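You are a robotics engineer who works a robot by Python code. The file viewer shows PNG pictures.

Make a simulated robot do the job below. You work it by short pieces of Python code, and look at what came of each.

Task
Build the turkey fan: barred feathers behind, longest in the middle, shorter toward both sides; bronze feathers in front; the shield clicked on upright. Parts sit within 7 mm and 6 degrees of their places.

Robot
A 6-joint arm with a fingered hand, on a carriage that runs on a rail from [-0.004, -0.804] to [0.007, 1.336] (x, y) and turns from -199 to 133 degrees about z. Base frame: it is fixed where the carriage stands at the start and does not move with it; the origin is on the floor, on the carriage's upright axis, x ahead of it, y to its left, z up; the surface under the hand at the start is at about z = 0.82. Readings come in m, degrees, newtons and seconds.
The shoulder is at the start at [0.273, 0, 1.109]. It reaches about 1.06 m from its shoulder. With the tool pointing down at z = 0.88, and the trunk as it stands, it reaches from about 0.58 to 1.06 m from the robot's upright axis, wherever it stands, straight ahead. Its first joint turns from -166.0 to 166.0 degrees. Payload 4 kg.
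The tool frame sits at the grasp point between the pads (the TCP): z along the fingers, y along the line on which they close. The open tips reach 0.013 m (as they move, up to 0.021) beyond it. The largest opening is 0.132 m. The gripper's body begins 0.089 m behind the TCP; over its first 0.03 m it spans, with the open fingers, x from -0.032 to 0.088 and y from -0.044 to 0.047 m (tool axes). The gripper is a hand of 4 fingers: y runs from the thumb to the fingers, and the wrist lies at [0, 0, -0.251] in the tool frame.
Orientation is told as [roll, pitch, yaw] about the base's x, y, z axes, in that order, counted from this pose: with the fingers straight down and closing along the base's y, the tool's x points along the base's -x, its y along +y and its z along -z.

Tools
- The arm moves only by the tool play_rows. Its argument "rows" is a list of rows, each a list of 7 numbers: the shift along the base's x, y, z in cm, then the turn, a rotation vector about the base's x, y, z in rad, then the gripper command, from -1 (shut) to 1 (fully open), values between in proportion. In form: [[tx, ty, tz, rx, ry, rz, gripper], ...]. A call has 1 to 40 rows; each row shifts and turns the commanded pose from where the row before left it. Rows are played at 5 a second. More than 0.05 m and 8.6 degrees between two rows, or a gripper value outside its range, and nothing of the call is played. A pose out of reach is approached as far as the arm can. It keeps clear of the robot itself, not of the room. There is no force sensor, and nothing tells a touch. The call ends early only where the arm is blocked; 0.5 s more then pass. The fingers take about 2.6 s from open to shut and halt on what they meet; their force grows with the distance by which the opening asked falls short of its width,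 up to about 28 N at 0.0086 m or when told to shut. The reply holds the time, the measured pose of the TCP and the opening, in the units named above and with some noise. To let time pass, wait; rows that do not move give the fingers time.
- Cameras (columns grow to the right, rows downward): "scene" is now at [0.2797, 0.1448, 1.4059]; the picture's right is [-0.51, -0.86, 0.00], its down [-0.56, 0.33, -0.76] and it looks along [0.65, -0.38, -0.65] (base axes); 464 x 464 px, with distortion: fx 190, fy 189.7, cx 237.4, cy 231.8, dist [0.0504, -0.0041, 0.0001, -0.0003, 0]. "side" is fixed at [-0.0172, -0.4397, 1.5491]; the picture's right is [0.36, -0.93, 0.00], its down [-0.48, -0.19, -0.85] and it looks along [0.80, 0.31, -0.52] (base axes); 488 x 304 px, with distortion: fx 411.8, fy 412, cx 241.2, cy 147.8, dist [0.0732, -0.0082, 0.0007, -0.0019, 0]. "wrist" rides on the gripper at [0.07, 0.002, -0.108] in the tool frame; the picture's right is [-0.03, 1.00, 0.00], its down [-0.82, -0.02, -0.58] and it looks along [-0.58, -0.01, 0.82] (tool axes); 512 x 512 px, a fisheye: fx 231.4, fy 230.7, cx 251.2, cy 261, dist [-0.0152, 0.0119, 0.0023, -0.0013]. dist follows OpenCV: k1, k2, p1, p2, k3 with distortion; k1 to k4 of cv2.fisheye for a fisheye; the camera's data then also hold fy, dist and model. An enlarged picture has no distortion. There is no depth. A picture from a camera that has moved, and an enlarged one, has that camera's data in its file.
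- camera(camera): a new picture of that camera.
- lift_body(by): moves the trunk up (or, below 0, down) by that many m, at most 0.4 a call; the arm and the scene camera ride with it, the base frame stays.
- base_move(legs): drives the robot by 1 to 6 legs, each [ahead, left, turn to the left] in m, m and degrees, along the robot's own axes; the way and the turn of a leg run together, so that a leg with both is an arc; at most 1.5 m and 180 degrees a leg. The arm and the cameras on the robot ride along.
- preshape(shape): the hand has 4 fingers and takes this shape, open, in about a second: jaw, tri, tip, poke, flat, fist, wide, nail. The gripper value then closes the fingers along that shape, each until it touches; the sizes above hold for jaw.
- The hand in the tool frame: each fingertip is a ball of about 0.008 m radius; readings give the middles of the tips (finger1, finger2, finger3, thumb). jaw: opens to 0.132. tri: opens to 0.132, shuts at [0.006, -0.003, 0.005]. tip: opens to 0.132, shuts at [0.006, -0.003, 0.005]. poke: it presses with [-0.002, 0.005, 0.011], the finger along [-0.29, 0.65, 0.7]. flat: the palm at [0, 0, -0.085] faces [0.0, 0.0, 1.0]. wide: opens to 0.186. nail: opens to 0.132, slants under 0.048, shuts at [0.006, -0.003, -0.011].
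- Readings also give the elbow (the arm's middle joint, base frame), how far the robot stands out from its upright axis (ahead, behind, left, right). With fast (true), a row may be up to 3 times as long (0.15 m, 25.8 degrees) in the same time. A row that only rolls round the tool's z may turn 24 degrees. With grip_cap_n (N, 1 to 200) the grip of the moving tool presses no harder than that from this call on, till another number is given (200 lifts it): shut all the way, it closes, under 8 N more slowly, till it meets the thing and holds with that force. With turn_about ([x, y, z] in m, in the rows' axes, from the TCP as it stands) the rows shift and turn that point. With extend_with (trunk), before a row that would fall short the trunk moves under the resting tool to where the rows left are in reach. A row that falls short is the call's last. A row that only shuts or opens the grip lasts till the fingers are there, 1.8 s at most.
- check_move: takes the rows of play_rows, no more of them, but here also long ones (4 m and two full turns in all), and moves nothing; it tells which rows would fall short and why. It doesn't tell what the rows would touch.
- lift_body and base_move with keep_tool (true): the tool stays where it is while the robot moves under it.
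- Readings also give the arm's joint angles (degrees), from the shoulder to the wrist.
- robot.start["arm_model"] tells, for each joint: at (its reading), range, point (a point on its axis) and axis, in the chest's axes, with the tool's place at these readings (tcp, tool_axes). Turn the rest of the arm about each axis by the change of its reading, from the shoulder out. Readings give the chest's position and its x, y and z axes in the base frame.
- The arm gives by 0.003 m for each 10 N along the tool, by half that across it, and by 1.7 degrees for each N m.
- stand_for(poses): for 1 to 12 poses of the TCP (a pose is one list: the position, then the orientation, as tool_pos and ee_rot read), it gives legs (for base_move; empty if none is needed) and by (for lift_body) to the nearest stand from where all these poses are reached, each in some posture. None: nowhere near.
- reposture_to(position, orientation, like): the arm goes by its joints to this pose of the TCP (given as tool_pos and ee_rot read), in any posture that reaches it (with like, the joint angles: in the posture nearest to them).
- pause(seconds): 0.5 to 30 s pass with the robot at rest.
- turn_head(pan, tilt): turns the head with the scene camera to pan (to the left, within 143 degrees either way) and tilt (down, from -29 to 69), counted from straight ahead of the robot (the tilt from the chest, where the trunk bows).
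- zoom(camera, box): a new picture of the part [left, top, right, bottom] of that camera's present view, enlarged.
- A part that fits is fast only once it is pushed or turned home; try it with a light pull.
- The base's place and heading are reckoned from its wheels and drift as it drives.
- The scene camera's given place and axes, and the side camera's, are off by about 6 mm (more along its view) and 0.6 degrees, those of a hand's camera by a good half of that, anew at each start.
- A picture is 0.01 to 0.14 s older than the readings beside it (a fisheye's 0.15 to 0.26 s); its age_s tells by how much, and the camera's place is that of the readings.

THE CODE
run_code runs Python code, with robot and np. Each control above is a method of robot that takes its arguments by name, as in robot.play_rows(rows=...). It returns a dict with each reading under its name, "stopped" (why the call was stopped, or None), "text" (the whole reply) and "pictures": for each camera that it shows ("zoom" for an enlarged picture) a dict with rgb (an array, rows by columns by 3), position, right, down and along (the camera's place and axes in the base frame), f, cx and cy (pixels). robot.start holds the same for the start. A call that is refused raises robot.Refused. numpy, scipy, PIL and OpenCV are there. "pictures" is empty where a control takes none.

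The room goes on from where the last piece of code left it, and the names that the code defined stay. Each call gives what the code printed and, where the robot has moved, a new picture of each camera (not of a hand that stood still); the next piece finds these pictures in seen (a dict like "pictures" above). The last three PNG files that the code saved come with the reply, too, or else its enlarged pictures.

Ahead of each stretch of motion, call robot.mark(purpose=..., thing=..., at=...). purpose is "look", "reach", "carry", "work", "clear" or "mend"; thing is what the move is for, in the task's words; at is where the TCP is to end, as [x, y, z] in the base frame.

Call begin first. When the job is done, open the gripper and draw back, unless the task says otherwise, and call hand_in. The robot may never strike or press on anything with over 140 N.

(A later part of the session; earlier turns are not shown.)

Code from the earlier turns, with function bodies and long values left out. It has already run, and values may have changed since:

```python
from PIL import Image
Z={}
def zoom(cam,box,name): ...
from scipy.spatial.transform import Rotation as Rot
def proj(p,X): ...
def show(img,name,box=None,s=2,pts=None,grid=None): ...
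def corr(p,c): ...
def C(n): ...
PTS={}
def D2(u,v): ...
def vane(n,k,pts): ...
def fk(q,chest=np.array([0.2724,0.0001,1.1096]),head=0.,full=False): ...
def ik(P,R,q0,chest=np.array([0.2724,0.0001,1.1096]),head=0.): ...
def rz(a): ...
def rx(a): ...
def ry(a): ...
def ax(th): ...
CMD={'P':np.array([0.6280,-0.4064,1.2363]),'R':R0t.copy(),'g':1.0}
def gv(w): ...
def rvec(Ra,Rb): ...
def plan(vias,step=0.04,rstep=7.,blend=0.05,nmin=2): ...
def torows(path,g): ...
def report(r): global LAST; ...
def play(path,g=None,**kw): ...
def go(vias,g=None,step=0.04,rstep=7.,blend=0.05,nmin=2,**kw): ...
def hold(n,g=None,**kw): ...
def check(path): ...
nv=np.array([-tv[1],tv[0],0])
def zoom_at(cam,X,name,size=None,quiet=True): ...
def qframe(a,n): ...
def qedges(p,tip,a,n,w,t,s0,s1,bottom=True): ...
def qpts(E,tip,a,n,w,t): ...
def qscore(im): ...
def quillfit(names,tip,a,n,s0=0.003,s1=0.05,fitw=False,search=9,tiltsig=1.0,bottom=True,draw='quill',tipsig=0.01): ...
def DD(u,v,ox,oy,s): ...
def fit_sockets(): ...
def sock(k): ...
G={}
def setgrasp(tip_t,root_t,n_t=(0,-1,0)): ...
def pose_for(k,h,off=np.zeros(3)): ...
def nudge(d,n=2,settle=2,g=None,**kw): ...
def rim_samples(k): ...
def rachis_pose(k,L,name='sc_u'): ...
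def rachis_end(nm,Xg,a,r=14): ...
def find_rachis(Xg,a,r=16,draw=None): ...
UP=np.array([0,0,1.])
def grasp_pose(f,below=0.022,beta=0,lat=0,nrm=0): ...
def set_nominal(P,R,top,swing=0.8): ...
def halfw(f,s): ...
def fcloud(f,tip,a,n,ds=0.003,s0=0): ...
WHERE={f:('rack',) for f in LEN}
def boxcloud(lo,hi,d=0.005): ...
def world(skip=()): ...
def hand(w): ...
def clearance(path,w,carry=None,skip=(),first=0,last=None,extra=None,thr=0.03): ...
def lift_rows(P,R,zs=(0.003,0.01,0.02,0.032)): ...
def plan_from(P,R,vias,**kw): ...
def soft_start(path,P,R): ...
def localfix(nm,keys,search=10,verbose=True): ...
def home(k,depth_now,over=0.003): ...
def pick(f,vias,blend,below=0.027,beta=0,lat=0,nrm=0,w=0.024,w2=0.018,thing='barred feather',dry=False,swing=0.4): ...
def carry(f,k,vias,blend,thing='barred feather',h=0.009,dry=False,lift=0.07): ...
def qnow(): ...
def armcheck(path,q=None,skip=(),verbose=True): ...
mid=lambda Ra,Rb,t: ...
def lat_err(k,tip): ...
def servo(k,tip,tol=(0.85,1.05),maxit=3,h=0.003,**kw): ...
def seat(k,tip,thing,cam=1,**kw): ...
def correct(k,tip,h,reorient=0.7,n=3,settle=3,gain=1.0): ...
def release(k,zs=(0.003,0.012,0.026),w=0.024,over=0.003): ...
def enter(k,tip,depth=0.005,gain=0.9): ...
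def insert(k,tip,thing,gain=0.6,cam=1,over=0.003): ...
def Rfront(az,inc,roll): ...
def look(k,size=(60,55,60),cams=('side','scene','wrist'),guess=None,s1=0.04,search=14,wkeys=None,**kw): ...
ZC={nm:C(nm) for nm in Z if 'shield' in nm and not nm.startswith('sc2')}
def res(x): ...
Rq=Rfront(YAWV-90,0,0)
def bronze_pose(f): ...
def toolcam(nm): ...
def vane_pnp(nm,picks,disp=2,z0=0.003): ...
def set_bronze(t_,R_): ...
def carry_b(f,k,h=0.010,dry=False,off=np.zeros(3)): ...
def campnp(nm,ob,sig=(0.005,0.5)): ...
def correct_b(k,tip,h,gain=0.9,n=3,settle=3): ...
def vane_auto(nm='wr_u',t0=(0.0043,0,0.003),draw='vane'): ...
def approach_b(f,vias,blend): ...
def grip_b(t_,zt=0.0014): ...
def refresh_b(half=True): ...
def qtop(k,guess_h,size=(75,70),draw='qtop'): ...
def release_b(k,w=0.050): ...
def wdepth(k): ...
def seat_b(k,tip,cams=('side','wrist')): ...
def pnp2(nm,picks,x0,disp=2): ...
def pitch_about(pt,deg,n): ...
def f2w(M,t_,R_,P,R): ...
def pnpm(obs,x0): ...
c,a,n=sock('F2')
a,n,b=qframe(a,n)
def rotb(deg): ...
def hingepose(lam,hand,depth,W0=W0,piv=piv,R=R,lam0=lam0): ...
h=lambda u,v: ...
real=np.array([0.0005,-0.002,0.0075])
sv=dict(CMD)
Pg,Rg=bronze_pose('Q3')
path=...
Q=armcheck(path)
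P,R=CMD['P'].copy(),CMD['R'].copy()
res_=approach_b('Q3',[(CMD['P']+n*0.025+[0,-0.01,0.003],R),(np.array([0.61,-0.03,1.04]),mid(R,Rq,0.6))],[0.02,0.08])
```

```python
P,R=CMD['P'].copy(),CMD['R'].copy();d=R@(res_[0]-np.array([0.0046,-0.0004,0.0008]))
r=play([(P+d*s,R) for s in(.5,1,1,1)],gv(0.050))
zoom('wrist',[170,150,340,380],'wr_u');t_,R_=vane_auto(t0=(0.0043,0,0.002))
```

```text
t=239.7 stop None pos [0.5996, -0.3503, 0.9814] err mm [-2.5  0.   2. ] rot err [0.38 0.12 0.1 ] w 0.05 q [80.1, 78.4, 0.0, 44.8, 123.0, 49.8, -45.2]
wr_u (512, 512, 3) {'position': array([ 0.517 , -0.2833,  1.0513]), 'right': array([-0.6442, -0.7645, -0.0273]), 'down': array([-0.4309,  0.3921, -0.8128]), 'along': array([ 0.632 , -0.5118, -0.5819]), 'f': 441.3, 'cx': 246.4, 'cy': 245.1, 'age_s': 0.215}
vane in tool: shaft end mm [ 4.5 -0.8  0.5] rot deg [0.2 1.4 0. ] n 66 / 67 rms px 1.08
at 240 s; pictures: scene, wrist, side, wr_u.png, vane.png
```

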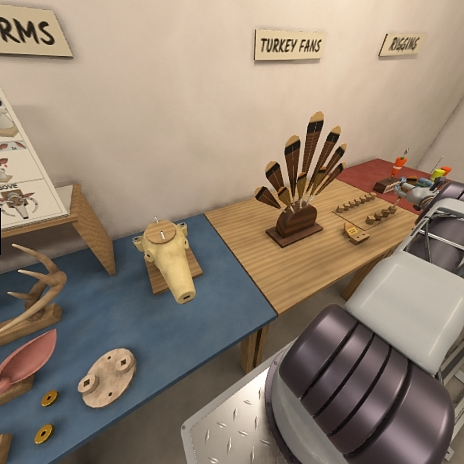

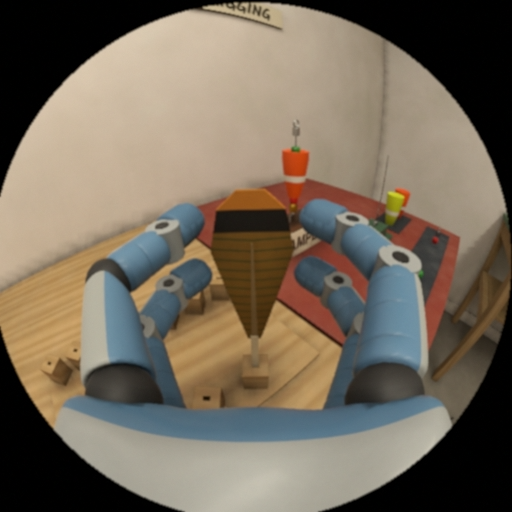

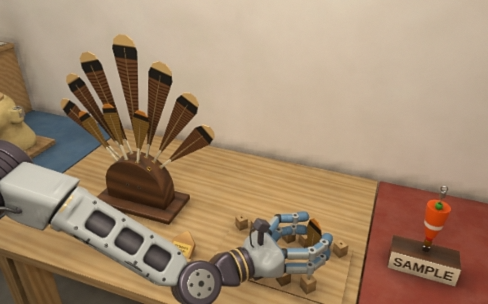

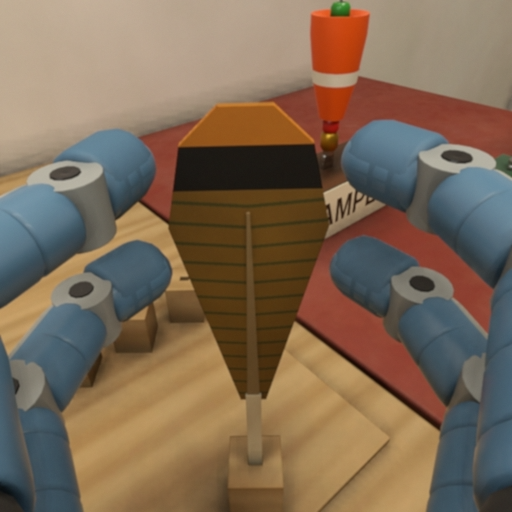

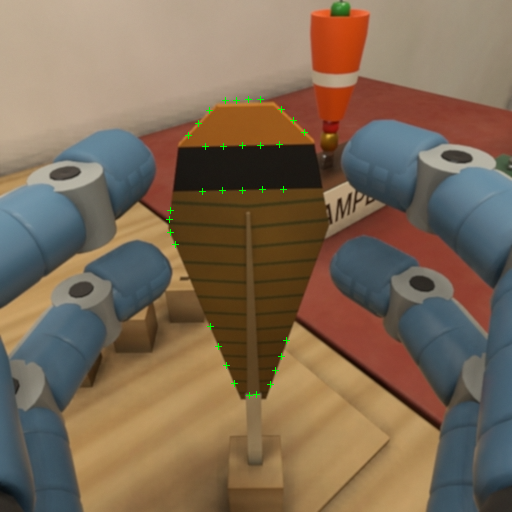

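```python
r,t_=grip_b(np.array([0.0046,-0.0004,0.0008]),zt=0.0008)
carry_b('Q3','F3',off=np.array([-0.0005,0.001,-0.005]),dry=True)
```

```text
t=241.1 stop None pos [0.5995, -0.3504, 0.9814] err mm [-2.6 -0.1  2. ] rot err [ 0.38  0.12 -0.  ] w 0.0352 q [80.1, 78.4, 0.0, 44.8, 123.0, 49.8, -45.3]
t=241.4 stop None pos [0.5996, -0.3504, 0.9814] err mm [-2.5 -0.1  2. ] rot err [0.38 0.13 0.3 ] w 0.0353 q [80.1, 78.4, 0.0, 44.8, 123.1, 49.8, -45.3]
[[0.018, 0.0251, 0.0054], [-0.0184, 0.0258, 0.0047], [-0.018, -0.0255, 0.0057], [0.0186, -0.0251, 0.0058]]
wr_u (512, 512, 3) {'position': array([ 0.5169, -0.2833,  1.0512]), 'right': array([-0.6443, -0.7643, -0.0267]), 'down': array([-0.4307,  0.3915, -0.8132]), 'along': array([ 0.6319, -0.5124, -0.5814]), 'f': 441.3, 'cx': 246.4, 'cy': 245.1, 'age_s': 0.222}
vane in tool: shaft end mm [ 4.6 -0.5  0.5] rot deg [0.5 1.3 0.2] n 66 / 67 rms px 1.03
tip in tool [-0.1553 -0.0007  0.0047]
rows 20 clearances mm {'part-base': (np.float64(5.5), 16), 'hand-R5': (np.float64(19.2), 16), 'hand-R3': (np.float64(19.7), 16)}
arm clearance (np.float64(0.115), np.str_('holdQ1'), 0) wall 0.459 table 0.094 limit margin [ 84.  40.  43.  40.  37. 126.] max step [2. 5. 8. 3. 3. 4.]
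every row is in reach
fingertips at the last pose, as now bent (base frame): [[0.722, -0.018, 1.095], [0.721, 0.001, 1.065], [0.722, 0.043, 1.092], [0.722, 0.023, 1.123]]
not played
at 241 s; pictures: scene, wrist, side, wr_u.png, vane.png
```

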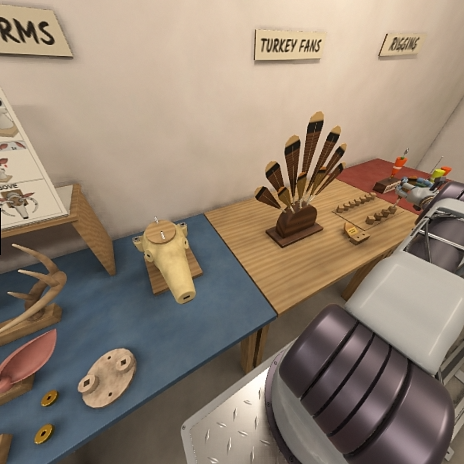

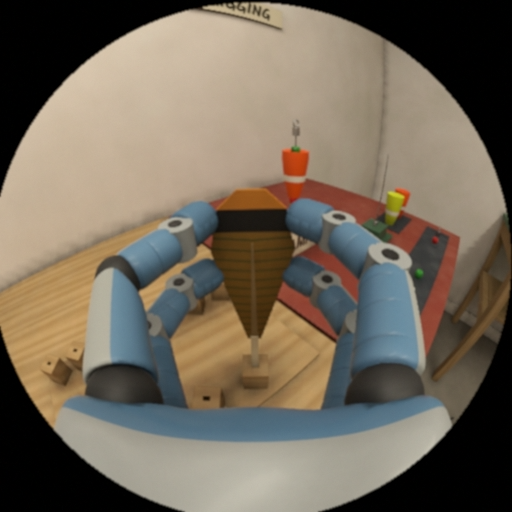

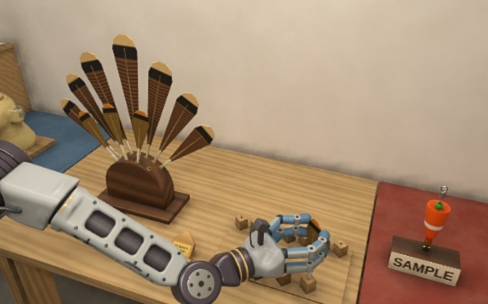

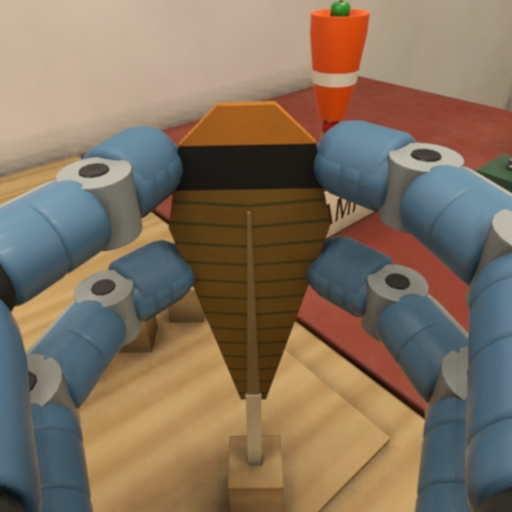

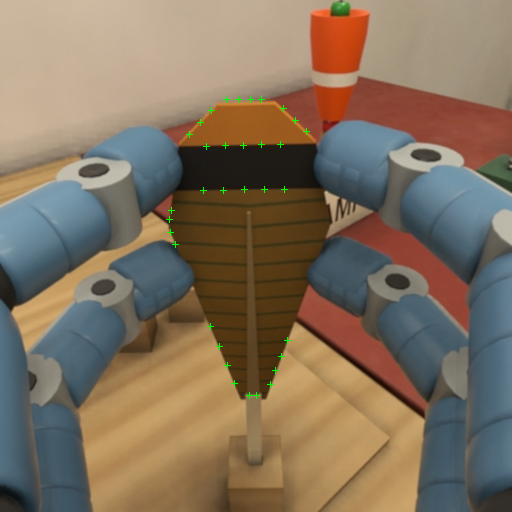

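```python
refresh_b()
r=carry_b('Q3','F3',h=0.011,off=np.array([-0.0005,0.0015,-0.0055]))
if r:
    refresh_b()
    k='F3';LK=dict(wkeys=['F3','F2'],size=(60,50,75),s1=0.025)
    tip,aa=look(k,tiltsig=0.05,cams=('side','wrist'),**LK)
```

```text
wr_u (512, 512, 3) {'position': array([ 0.5169, -0.2833,  1.0512]), 'right': array([-0.6443, -0.7643, -0.0267]), 'down': array([-0.4307,  0.3915, -0.8132]), 'along': array([ 0.6319, -0.5124, -0.5814]), 'f': 441.3, 'cx': 246.4, 'cy': 245.1, 'age_s': 0.222}
vane in tool: shaft end mm [ 4.7 -0.5  0.4] rot deg [0.4 1.3 0.2] n 67 / 67 rms px 1.03
tip in tool [-0.1552 -0.0007  0.0044]
rows 20 clearances mm {'part-base': (np.float64(5.9), 16), 'hand-R5': (np.float64(19.3), 16), 'hand-R3': (np.float64(19.4), 16)}
arm clearance (np.float64(0.115), np.str_('holdQ1'), 0) wall 0.459 table 0.094 limit margin [ 84.  40.  43.  40.  37. 126.] max step [2. 5. 8. 3. 3. 4.]
every row is in reach
fingertips at the last pose, as now bent (base frame): [[0.722, -0.018, 1.095], [0.721, 0.001, 1.065], [0.721, 0.043, 1.092], [0.722, 0.023, 1.123]]
t=245.9 stop None pos [0.7178, 0.0135, 1.0946] err mm [0.7 0.9 1.6] rot err [0.37 0.23 0.  ] w 0.0353 q [71.0, 44.7, 0.0, 99.6, 104.7, 78.1, -22.5]
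[[0.018, 0.0251, 0.0054], [-0.0184, 0.0258, 0.0047], [-0.018, -0.0255, 0.0057], [0.0172, -0.0256, 0.0047]]
wr_u (512, 512, 3) {'position': array([ 0.6107, -0.0261,  1.1537]), 'right': array([-0.008 , -0.8236, -0.5671]), 'down': array([-0.5965,  0.4591, -0.6583]), 'along': array([ 0.8026,  0.333 , -0.495 ]), 'f': 441.3, 'cx': 246.4, 'cy': 245.1, 'age_s': 0.224}
vane in tool: shaft end mm [ 4.6 -0.3  0.4] rot deg [-0.8  0.7  0.1] n 67 / 67 rms px 0.99
tip in tool [-0.1554 -0.0002  0.0026]
sd_t rims 7 shift [-0.27  2.57] score 3 | wr_t rims 2 shift [10.09 24.96] score 43 | 
quill tip [0.7227 0.1038 0.9543] axis [ 0.0089 -0.5433  0.8395] w,t 0.0059 0.004 n [3, 5] rms px 0.45
tip rel socket mm: height -5.11  front -3.60  side -0.94  tilt deg front -0.64 side 0.09  b= [0.   0.84 0.54]
tip in tool(cmd) [-0.1658 -0.0015  0.0088]
at 246 s; pictures: scene, wrist, side, wr_u.png, quill.png
```

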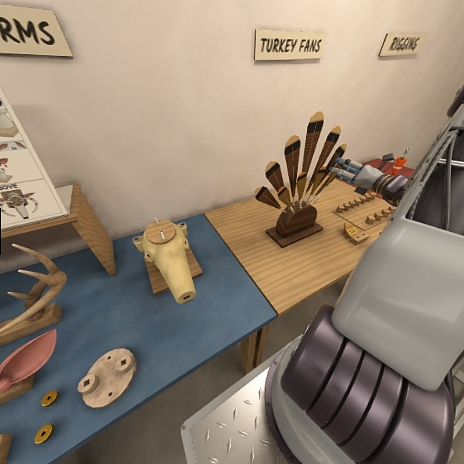

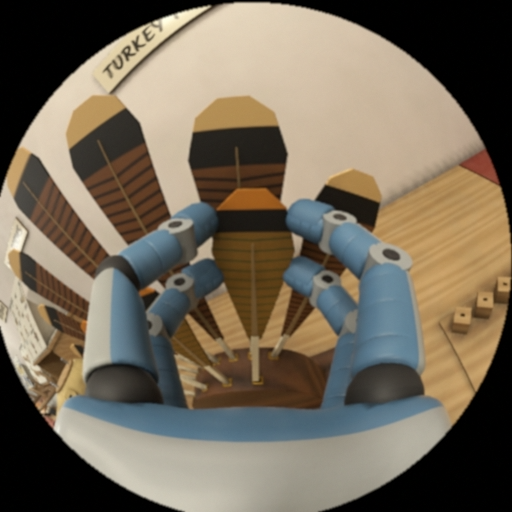

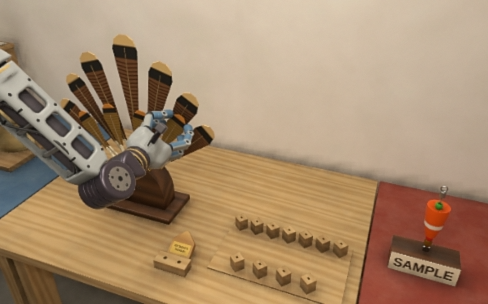

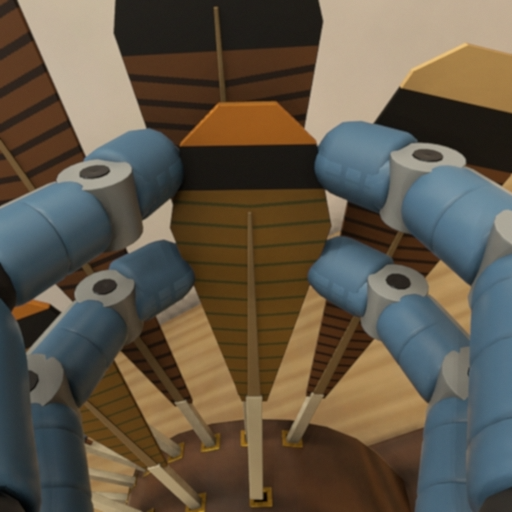

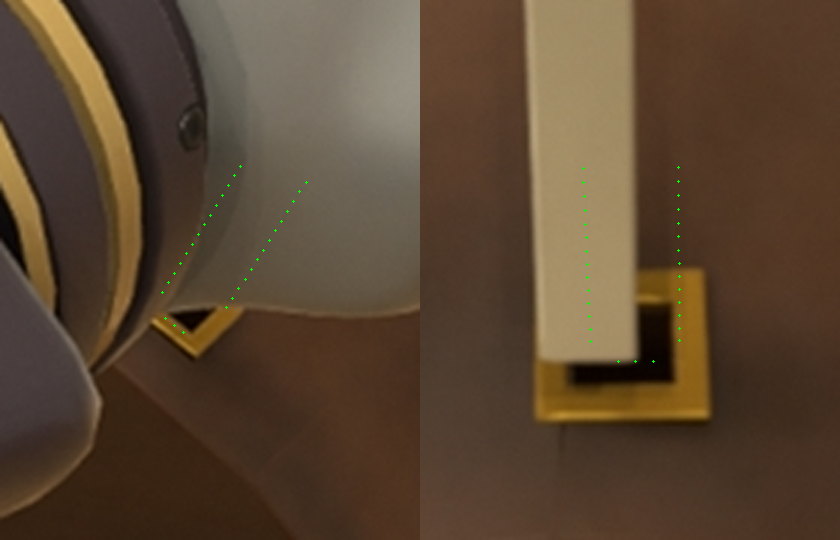

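```python
c,a,n=sock(k);a,n,b=qframe(a,n)
tip,aa=look(k,tiltsig=0.05,cams=('scene','wrist'),guess=c+a*0.010+b*0.002+n*0.002,**LK)
show('sc_t','a',s=2,pts=proj(C('sc_t'),[c]));show('wr_t','b',s=2)
```

```text
sc_t rims 5 shift [0.32 0.6 ] score 18 | wr_t rims 2 shift [10.11 24.94] score 43 | 
quill tip [0.7143 0.0973 0.9697] axis [ 0.009  -0.5441  0.839 ] w,t 0.006 0.004 n [23, 28] rms px 0.50
tip rel socket mm: height 11.31  front 4.80  side 1.93  tilt deg front -0.65 side 0.04  b= [0.   0.84 0.54]
tip in tool(cmd) [-0.1496 -0.0043 -0.    ]
at 246 s; pictures: quill.png, a.png, b.png
```

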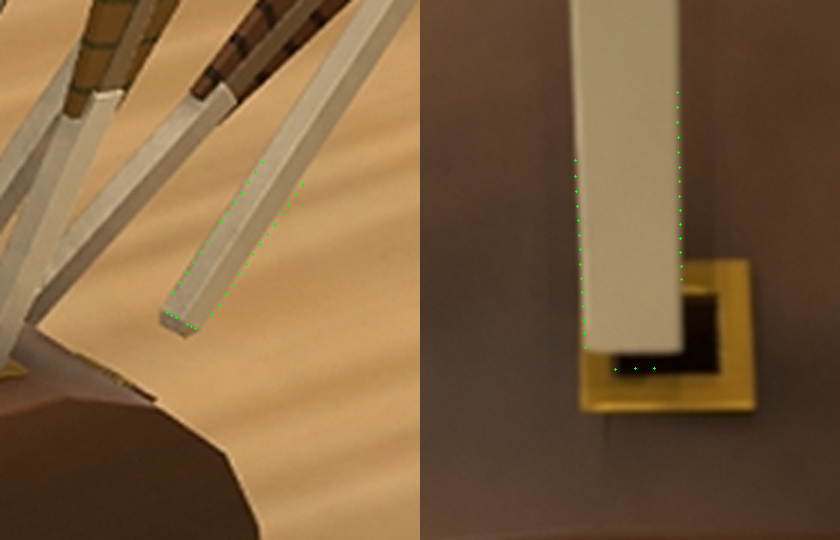

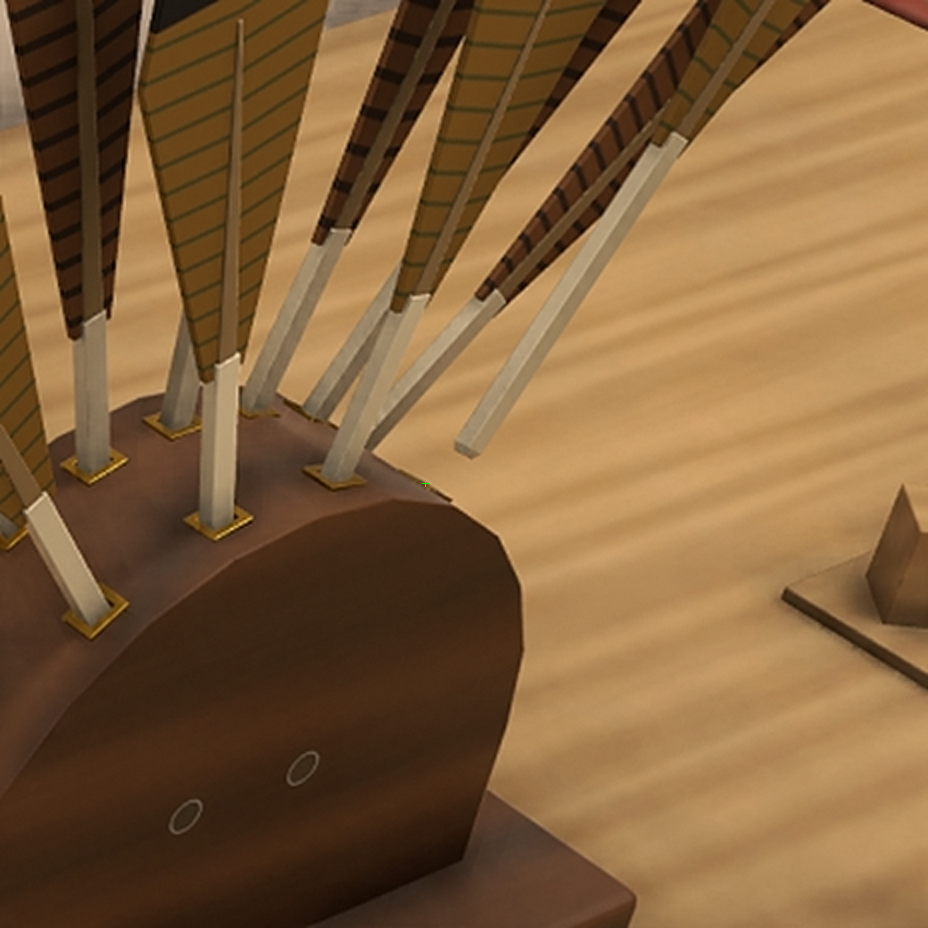

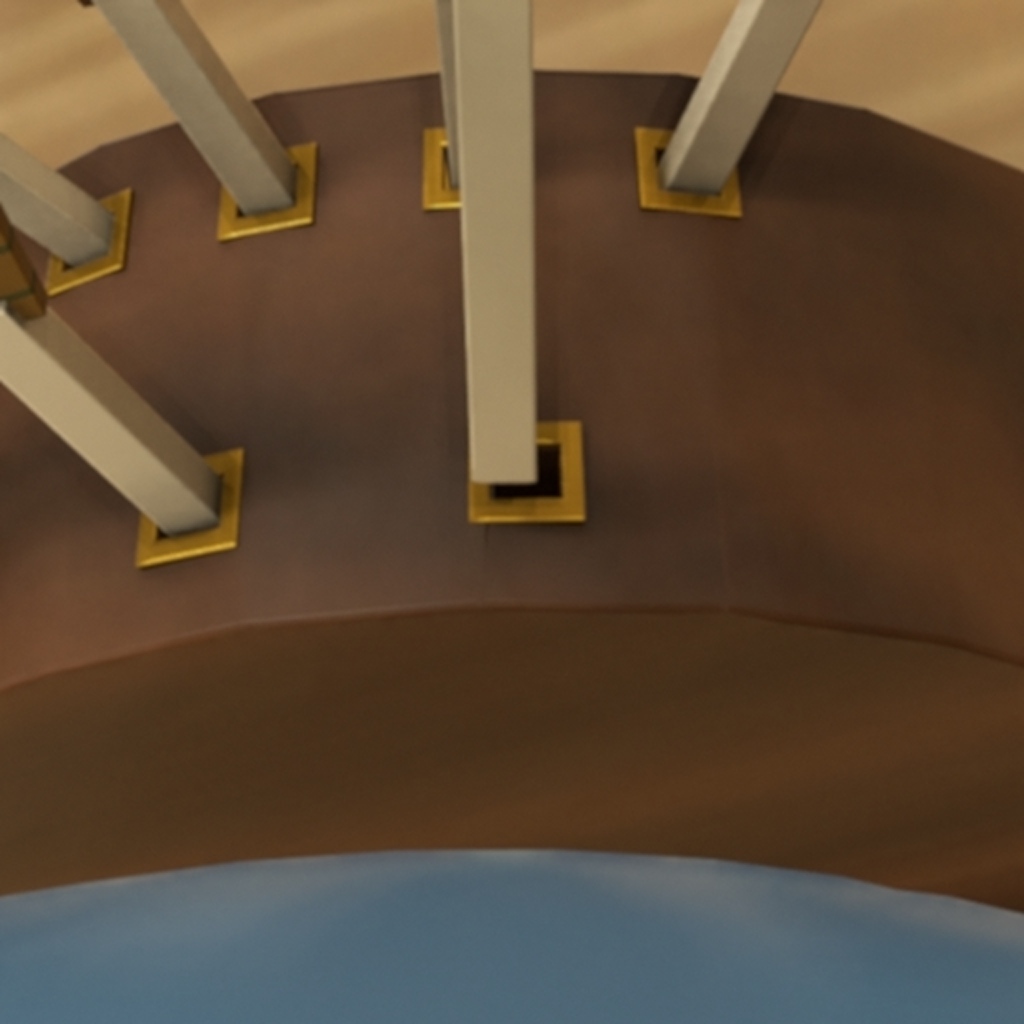

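```python
def tipcorners(tip): return np.array([tip+n*sn*0.002+b*sb*0.003 for sn in(1,-1) for sb in(1,-1)])
def rimcorners(k):
    c,a,n=sock(k);a,n,b=qframe(a,n);return np.array([c+n*sn*0.0045+b*sb*0.0056 for sn in(1,-1) for sb in(1,-1)])
def views(tip,k,out='v'):
    ims=[]
    for nm,hw,s in(('sc_t',35,8),('wr_t',70,4)):
        u,v=proj(C(nm),(tip+sock(k)[0])/2)[0];u=int(u);v=int(v);print(nm,'origin',u-hw,v-hw,'scale',s)
        ims.append(show(nm,None,box=[u-hw,v-hw,u+hw,v+hw],s=s,pts=proj(C(nm),np.vstack([tipcorners(tip),rimcorners(k)]))))
    Image.fromarray(np.hstack(ims)).save(out+'.png')
views(tip,k)
print(proj(C('sc_t'),tipcorners(tip)),proj(C('wr_t'),tipcorners(tip)))
for nm in('sc_t','wr_t'):
    d=c-C(nm)['position'];d/=np.linalg.norm(d);print(nm,d@a,d@n,d@b)
```

```text
sc_t origin 188 197 scale 8
wr_t origin 187 166 scale 4
[[233.9733 224.1052]
 [240.2686 227.2384]
 [227.1669 219.8921]
 [233.4756 223.0361]] [[236.1674 247.3247]
 [268.5215 246.7438]
 [236.065  225.1478]
 [267.9328 224.5682]]
sc_t -0.052293390132842586 -0.5051245193251297 -0.8614607485689472
wr_t -0.9087209967448587 -0.4173981637910922 0.0022187696715252085
at 246 s; pictures: v.png
```

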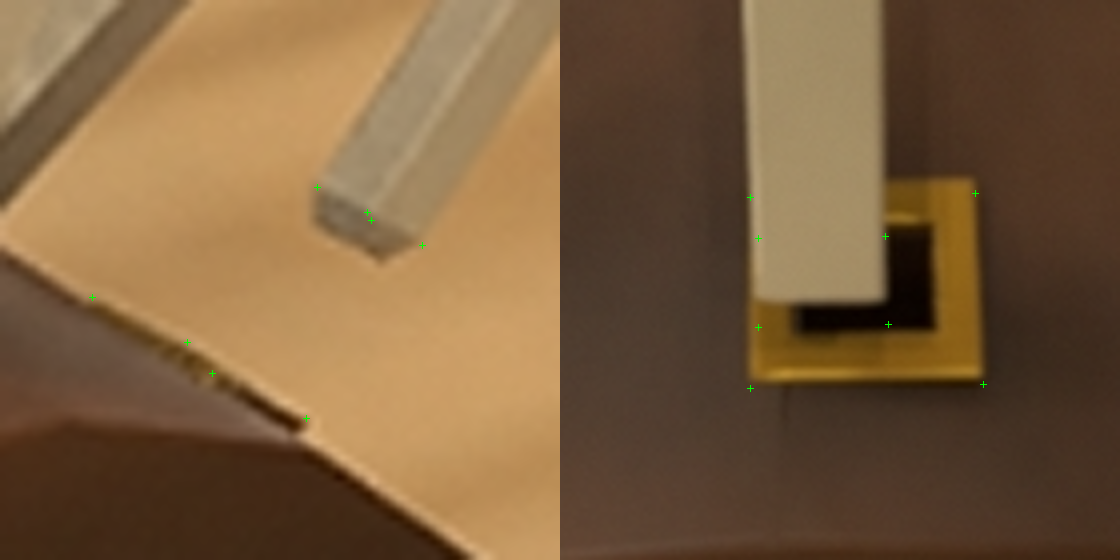

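```python
tip=c+a*0.0113+n*0.0047+b*0.0021
robot.mark(purpose='carry',thing='bronze feather',at=(CMD['P']+c+a*0.005-tip).tolist())
r=correct_b(k,tip,0.0055,gain=0.95)
def look3(guess):
    zoom_at('scene',c+a*0.008+n*0.006,'sc_t',size=50);localfix('sc_t',['F0','F1','F2','B2','B1'],search=4)
    zoom_at('wrist',c+a*0.008+n*0.006,'wr_t',size=75);localfix('wr_t',['F3'],search=36);print()
    views(guess,k)
look3(c+a*0.0055)
```

```text
t=247.2 stop None pos [0.721, 0.0127, 1.0889] err mm [-0.5 -1.4  1.8] rot err [0.37 0.23 0.  ] w 0.0354 q [70.6, 45.5, 0.0, 99.3, 105.1, 78.0, -22.9]
sc_t rims 4 shift [0.46 0.66] score 24 | wr_t rims 1 shift [ 6.57 28.94] score 47 | 
sc_t origin 181 201 scale 8
wr_t origin 191 165 scale 4
at 247 s; pictures: scene, wrist, side, v.png
```

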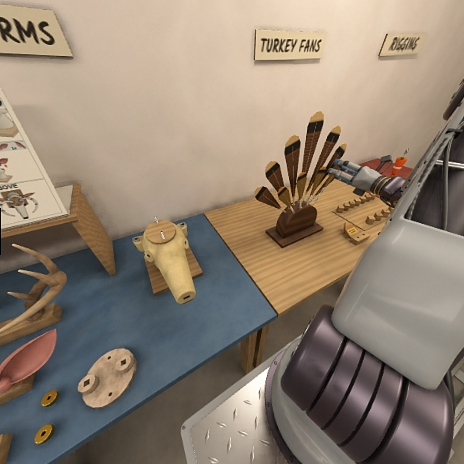

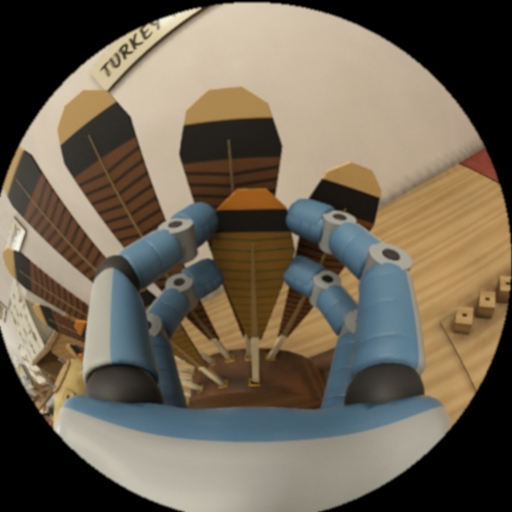

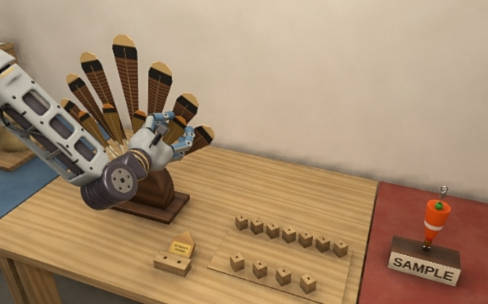

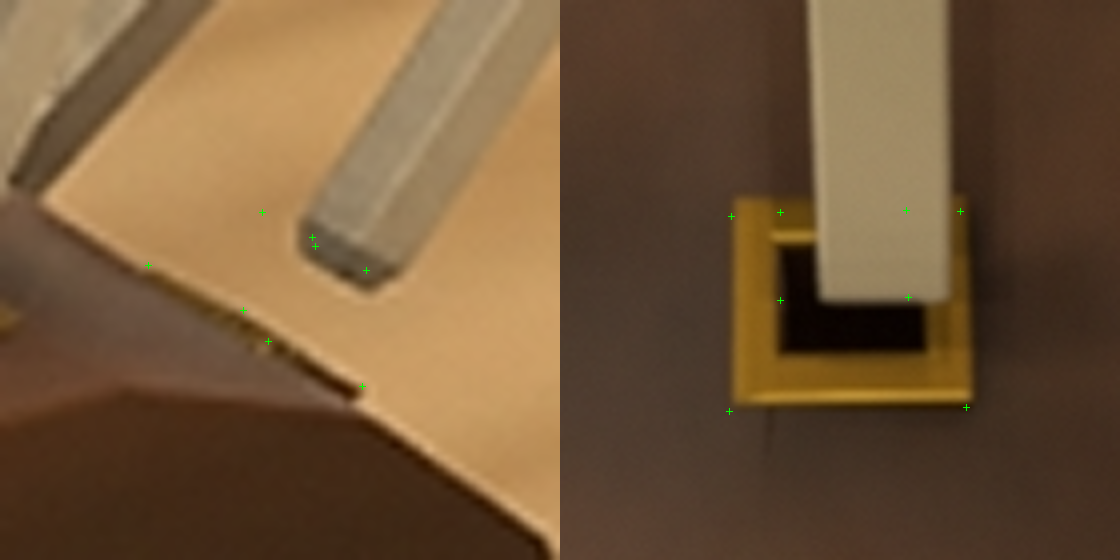

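```python
tip=c+a*0.0071+n*0.0015-b*0.00165
r=correct_b(k,tip,0.0045,gain=0.85,n=2)
look3(c+a*0.0045)
```

```text
t=248.3 stop None pos [0.7219, 0.0168, 1.0861] err mm [-0.9  0.1  0.4] rot err [0.37 0.23 0.  ] w 0.0354 q [70.4, 45.5, 0.0, 99.7, 105.4, 78.0, -23.4]
sc_t rims 4 shift [0.45 0.65] score 24 | wr_t rims 1 shift [ 0.92 23.52] score 49 | 
sc_t origin 180 201 scale 8
wr_t origin 184 159 scale 4
at 248 s; pictures: scene, wrist, side, v.png
```

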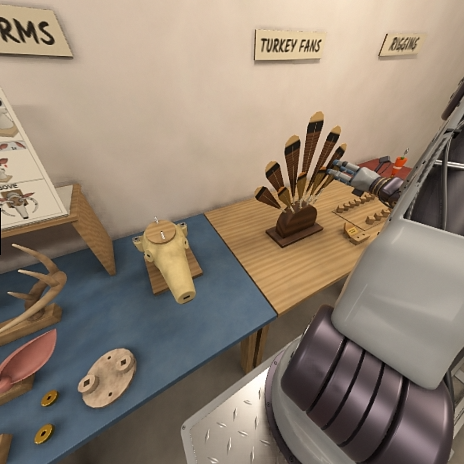

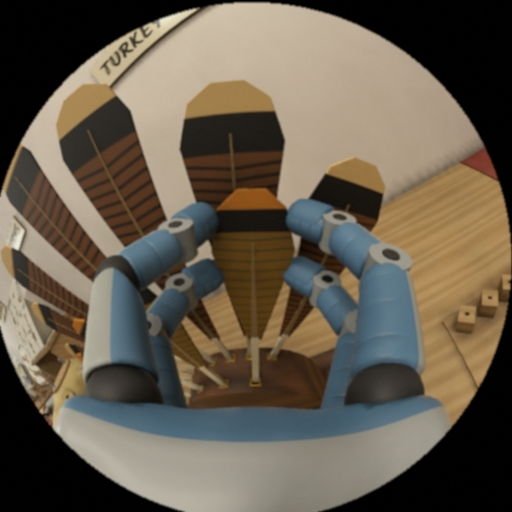

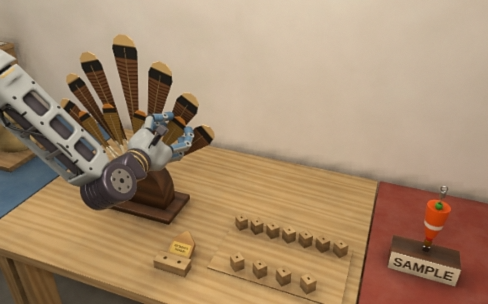

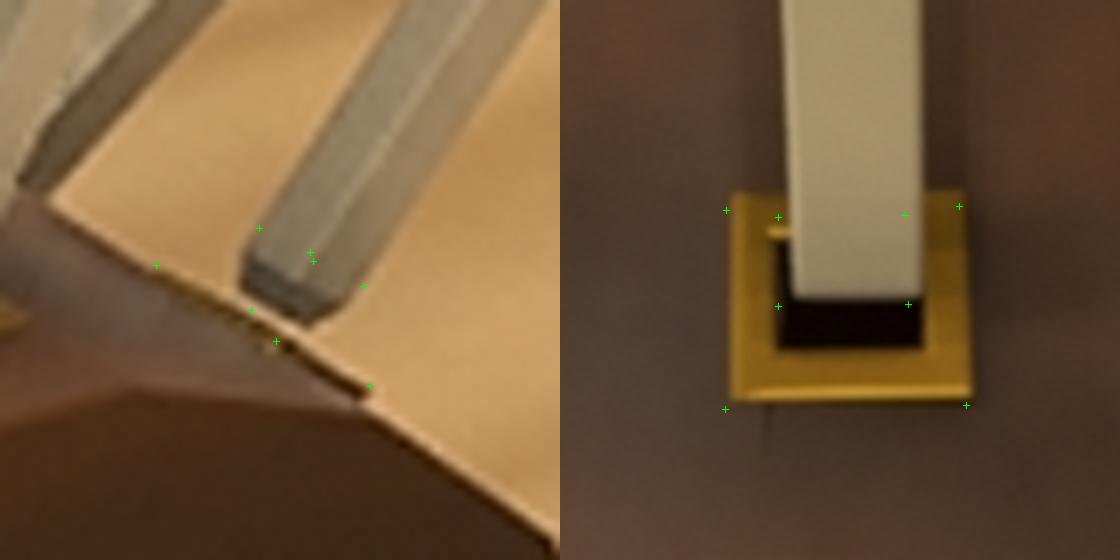

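```python
tip=c+a*0.003-n*0.00045-b*0.00045
robot.mark(purpose='work',thing='bronze feather',at=(CMD['P']-a*0.037).tolist())
hs=enter(k,tip,depth=0.004,gain=0.6)
refresh_b()
look3(c+a*0.0)
```

```text
t=249.8 stop None pos [0.7221, 0.0201, 1.0811] err mm [-0.5 -0.6  1.2] rot err [0.37 0.23 0.  ] w 0.0352 q [70.2, 45.7, 0.0, 100.4, 105.7, 78.1, -24.4]
[[0.018, 0.0251, 0.0054], [-0.0184, 0.0258, 0.0047], [-0.018, -0.0255, 0.0057], [0.0172, -0.0256, 0.0047]]
quill top over mouth (scene, side) mm [81.9 69.4] -> depth [-3.9  8.6]
wr_u (512, 512, 3) {'position': array([ 0.6163, -0.0186,  1.1407]), 'right': array([-0.0079, -0.8222, -0.5691]), 'down': array([-0.5948,  0.4613, -0.6583]), 'along': array([ 0.8038,  0.3332, -0.4928]), 'f': 441.3, 'cx': 246.4, 'cy': 245.1, 'age_s': 0.225}
vane in tool: shaft end mm [ 4.5 -0.3  0.4] rot deg [-0.5  0.1  0.1] n 66 / 67 rms px 1.00
tip in tool [-0.1555 -0.0002  0.001 ]
sc_t rims 4 shift [0.5  0.65] score 24 | wr_t rims 1 shift [ 3.23 25.36] score 43 | 
sc_t origin 177 206 scale 8
wr_t origin 185 168 scale 4
at 250 s; pictures: scene, wrist, side, qtop.png, wr_u.png, v.png
```

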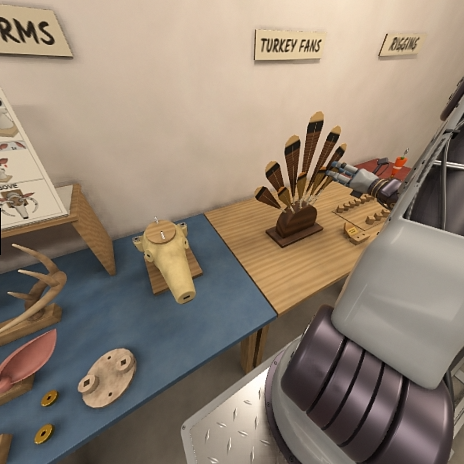

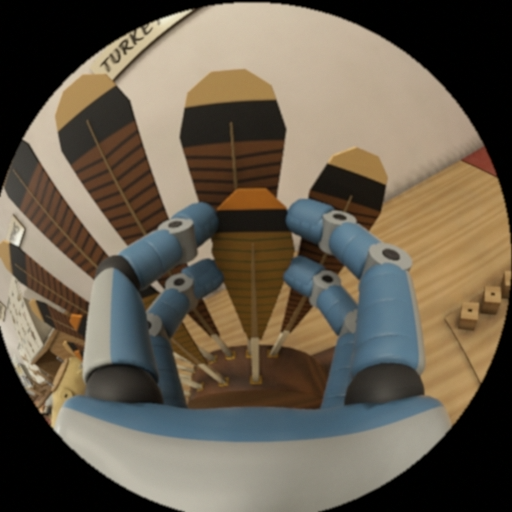

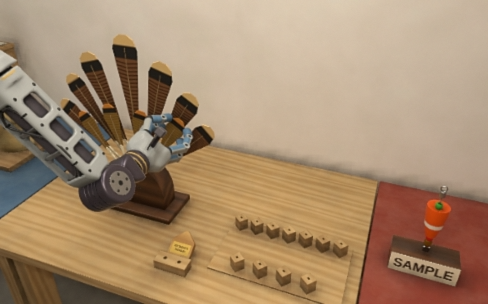

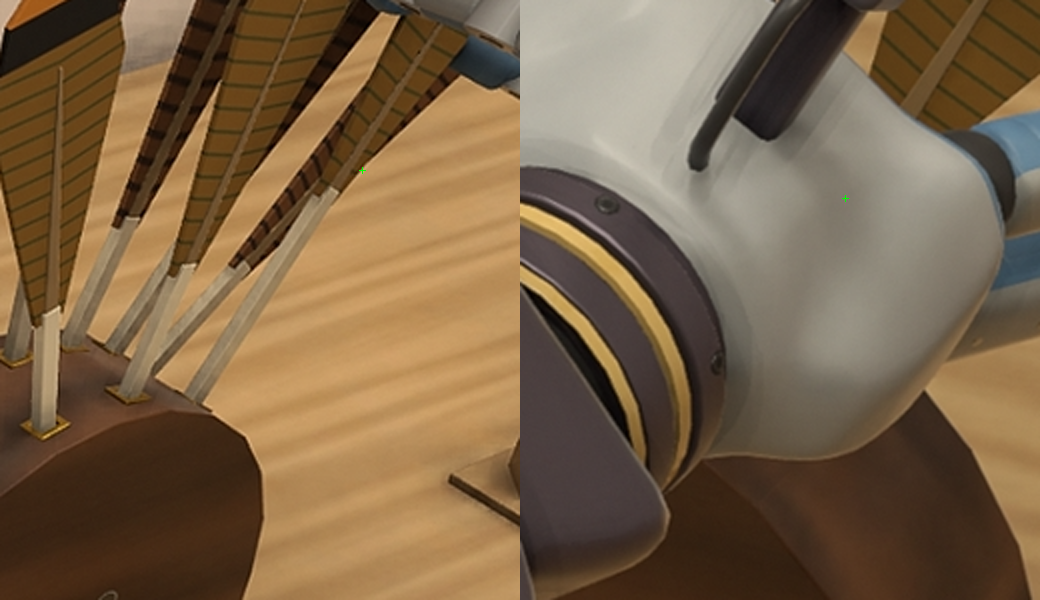

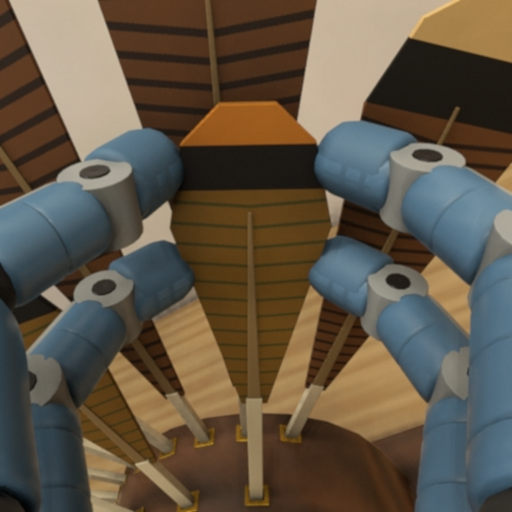

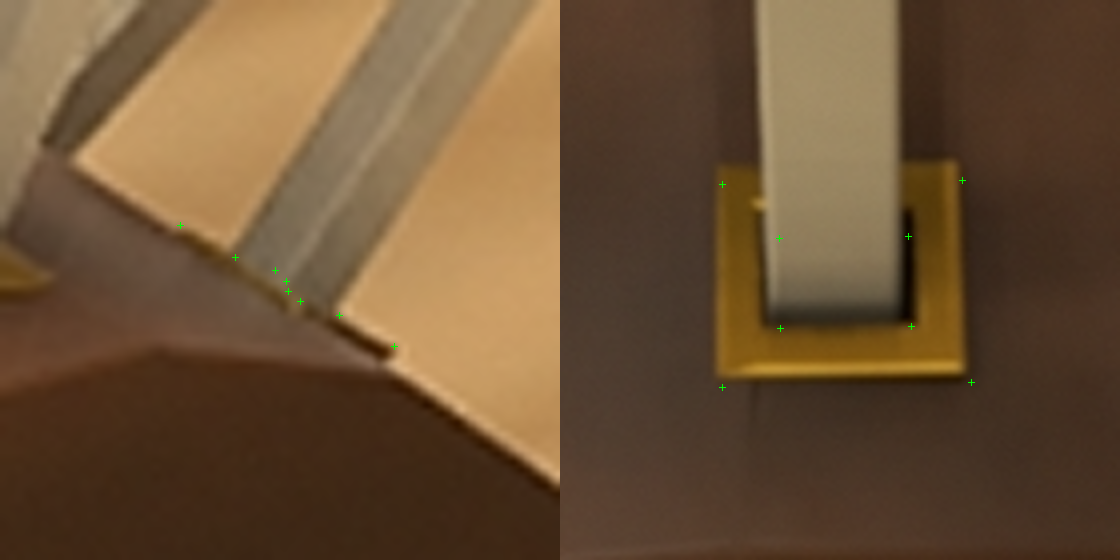

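```python
zoom_at('scene',c+a*0.04,'sc_t',size=50);sh=localfix('sc_t',['F0','F1','F2','B2','B1'],search=4)
Q_=np.vstack([tipcorners(c+a*0.072),tipcorners(c+a*0.036),tipcorners(c)])
u,v=proj(C('sc_t'),c+a*0.036)[0]
show('sc_t','a',box=[u-70,v-80,u+70,v+80],s=6,pts=proj(C('sc_t'),Q_))
print(CMD['R']@G['F'][:,0]@np.stack([a,n,b],1))
```

```text
sc_t rims 2 shift [0.55 0.73] score 20 | [ 0.9998 -0.0211  0.0016]
at 250 s; pictures: a.png
```

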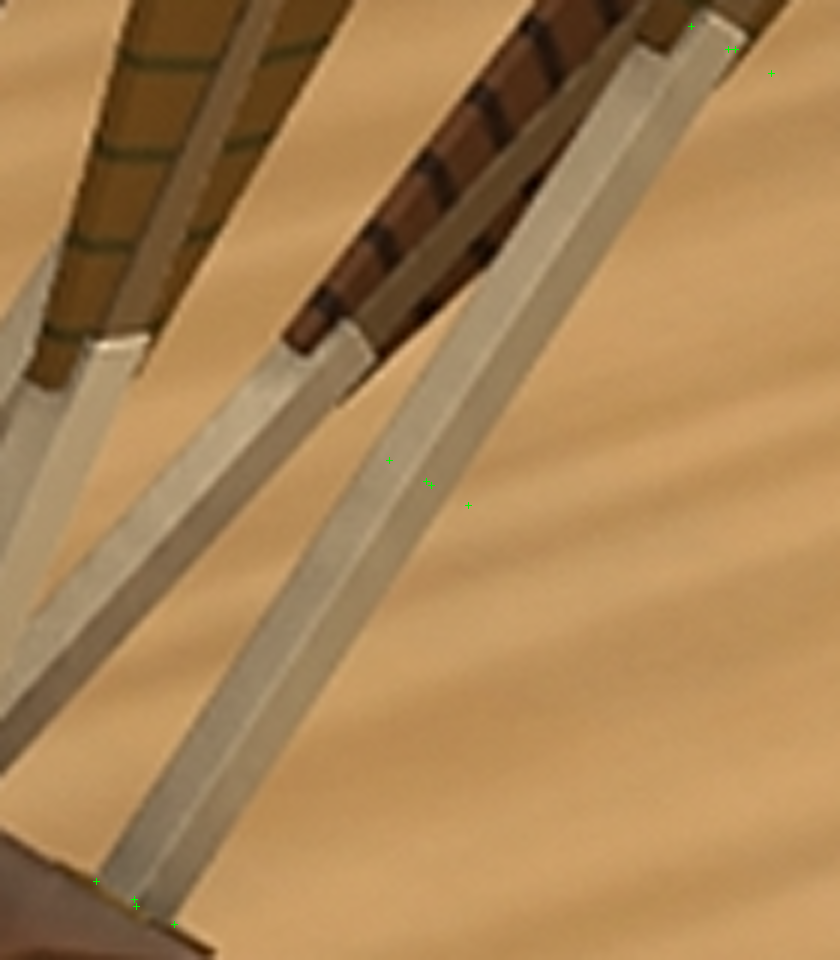

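```python
P,R=CMD['P'].copy(),CMD['R'].copy();piv=P+R@np.array([-0.146,0,0.001]);print((piv-c)*1000)
axv=np.cross(a,n)   # turning about this tips a towards n
D=0.0338-0.0043+0.0015
path=[]
for s,f in zip([.05,.14,.28,.46,.64,.8,.91,.97,1,1,1],[.25,.55,.85,1,1,1,1,1,1,1,1]):
    Q=Rot.from_rotvec(axv*np.radians(2.0*f)).as_matrix();path.append((piv+Q@(P-piv)-a*D*s,Q@R))
print(path[-1][0]-P)
r=play(path[:5]+[path[4]]*0+path[5:]);print(r['fingertips'])
hs=qtop(k,-0.034);refresh_b()
```

```text
[ 1.7281 -1.9783 -1.8871]
[-0.005   0.0169 -0.026 ]
t=252.1 stop None pos [0.7169, 0.0378, 1.054] err mm [-0.7  0.1  0.1] rot err [-0.01  0.16  0.08] w 0.0352 q [70.1, 47.4, 0.0, 104.4, 108.6, 80.8, -30.7]
[[0.018, 0.0251, 0.0054], [-0.0184, 0.0258, 0.0047], [-0.018, -0.0255, 0.0057], [0.0172, -0.0256, 0.0047]]
quill top over mouth (scene, side) mm [43.9 49.5] -> depth [34.1 28.5]
wr_u (512, 512, 3) {'position': array([ 0.6074, -0.0004,  1.1119]), 'right': array([-0.007 , -0.8269, -0.5622]), 'down': array([-0.5665,  0.4666, -0.6793]), 'along': array([ 0.824 ,  0.3137, -0.4717]), 'f': 441.3, 'cx': 246.4, 'cy': 245.1, 'age_s': 0.234}
vane in tool: shaft end mm [ 5.1 -0.3  0.4] rot deg [-0.6  0.5  0.3] n 65 / 67 rms px 0.98
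tip in tool [-0.1549 -0.0009  0.0022]
at 252 s; pictures: scene, wrist, side, qtop.png, wr_u.png
```

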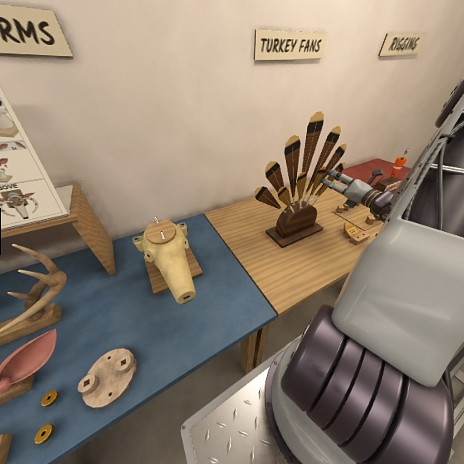

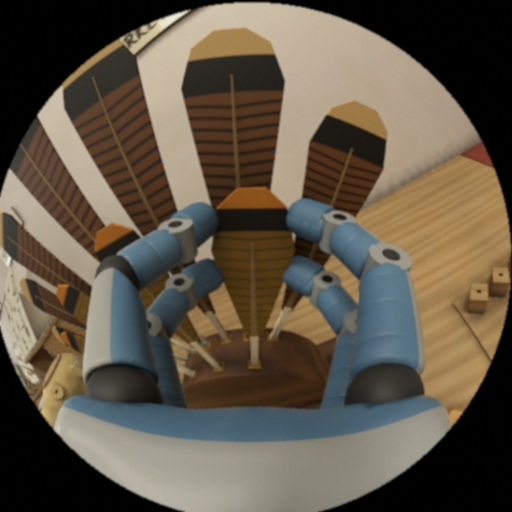

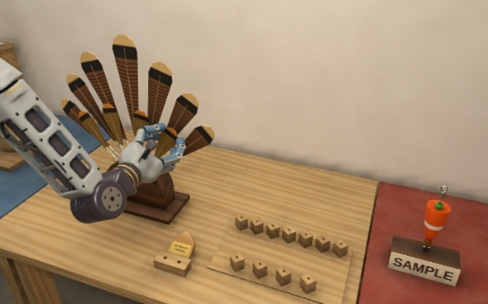

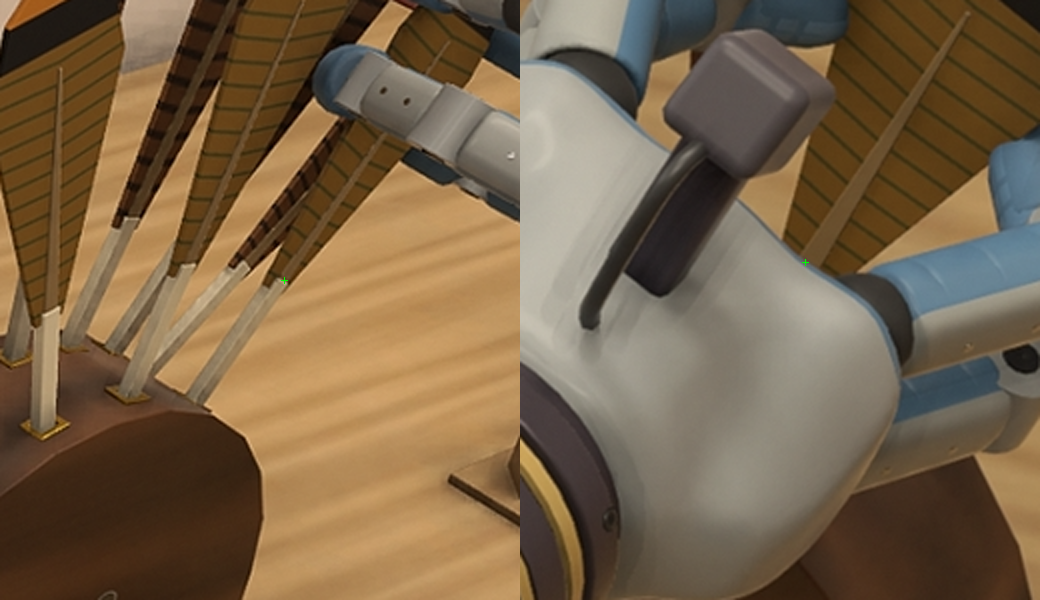

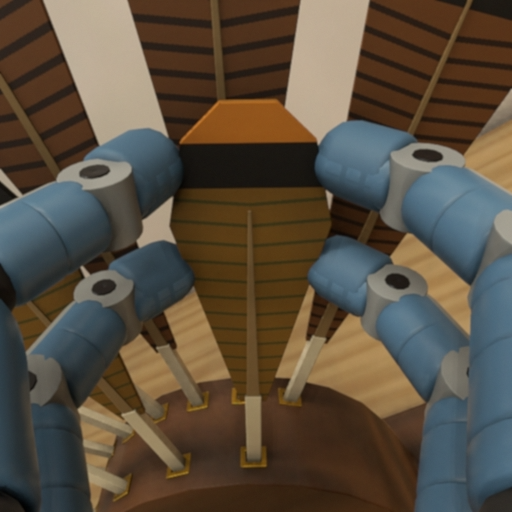

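```python
WHERE['Q3']=('F3',)
Xs=np.array([0.597,-0.048,0.848])
zoom_at('scene',Xs,'sc_sh',size=40);zoom_at('side',Xs,'sd_sh',size=75)
show('sc_sh','a',s=2);show('sd_sh','b',s=2)
for nm in ZC: print(nm,ZC[nm]['position'],Z[nm]['rgb'].shape,proj(ZC[nm],Xs))
print({k:v for k,v in PTS.items() if 'lab' in k or 'ring' in k or 'sh' in k or 'bl' in k})
```

```text
sc_shield [0.2849 0.1443 1.4003] (464, 464, 3) [[170.8047 188.2735]]
sd_shield [-0.0206 -0.4439  1.5531] (308, 488, 3) [[272.8867 128.552 ]]
wr_shield [ 0.5598 -0.4062  1.3416] (512, 512, 3) [[150.1495 326.8245]]
wr_shield2 [ 0.5598 -0.4062  1.3416] (512, 512, 3) [[207.4215 325.0752]]
wr1_shield [ 0.7787 -0.1856  1.3145] (512, 512, 3) [[302.7117 277.3709]]
wr1_shield_b [ 0.7787 -0.1856  1.3145] (512, 512, 3) [[302.7117 277.3709]]
wr2_shield [0.7507 0.0282 1.1902] (512, 512, 3) [[318.2799 292.7788]]
wr3_shield [0.63   0.4067 1.2633] (512, 512, 3) [[276.4649 223.6456]]
sc2_shield [0.2858 0.7025 1.4019] (464, 464, 3) [[210.8551 279.9558]]
{'lab1': array([ 0.6047, -0.0251,  0.853 ]), 'lab2': array([ 0.6043, -0.0709,  0.853 ]), 'lab3': array([ 0.5824, -0.0709,  0.8404]), 'lab4': array([ 0.5822, -0.0248,  0.8402]), 'ringL': array([0.7072, 0.1689, 0.899 ]), 'ringR': array([0.7071, 0.1329, 0.8989])}
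at 252 s; pictures: a.png, b.png
```

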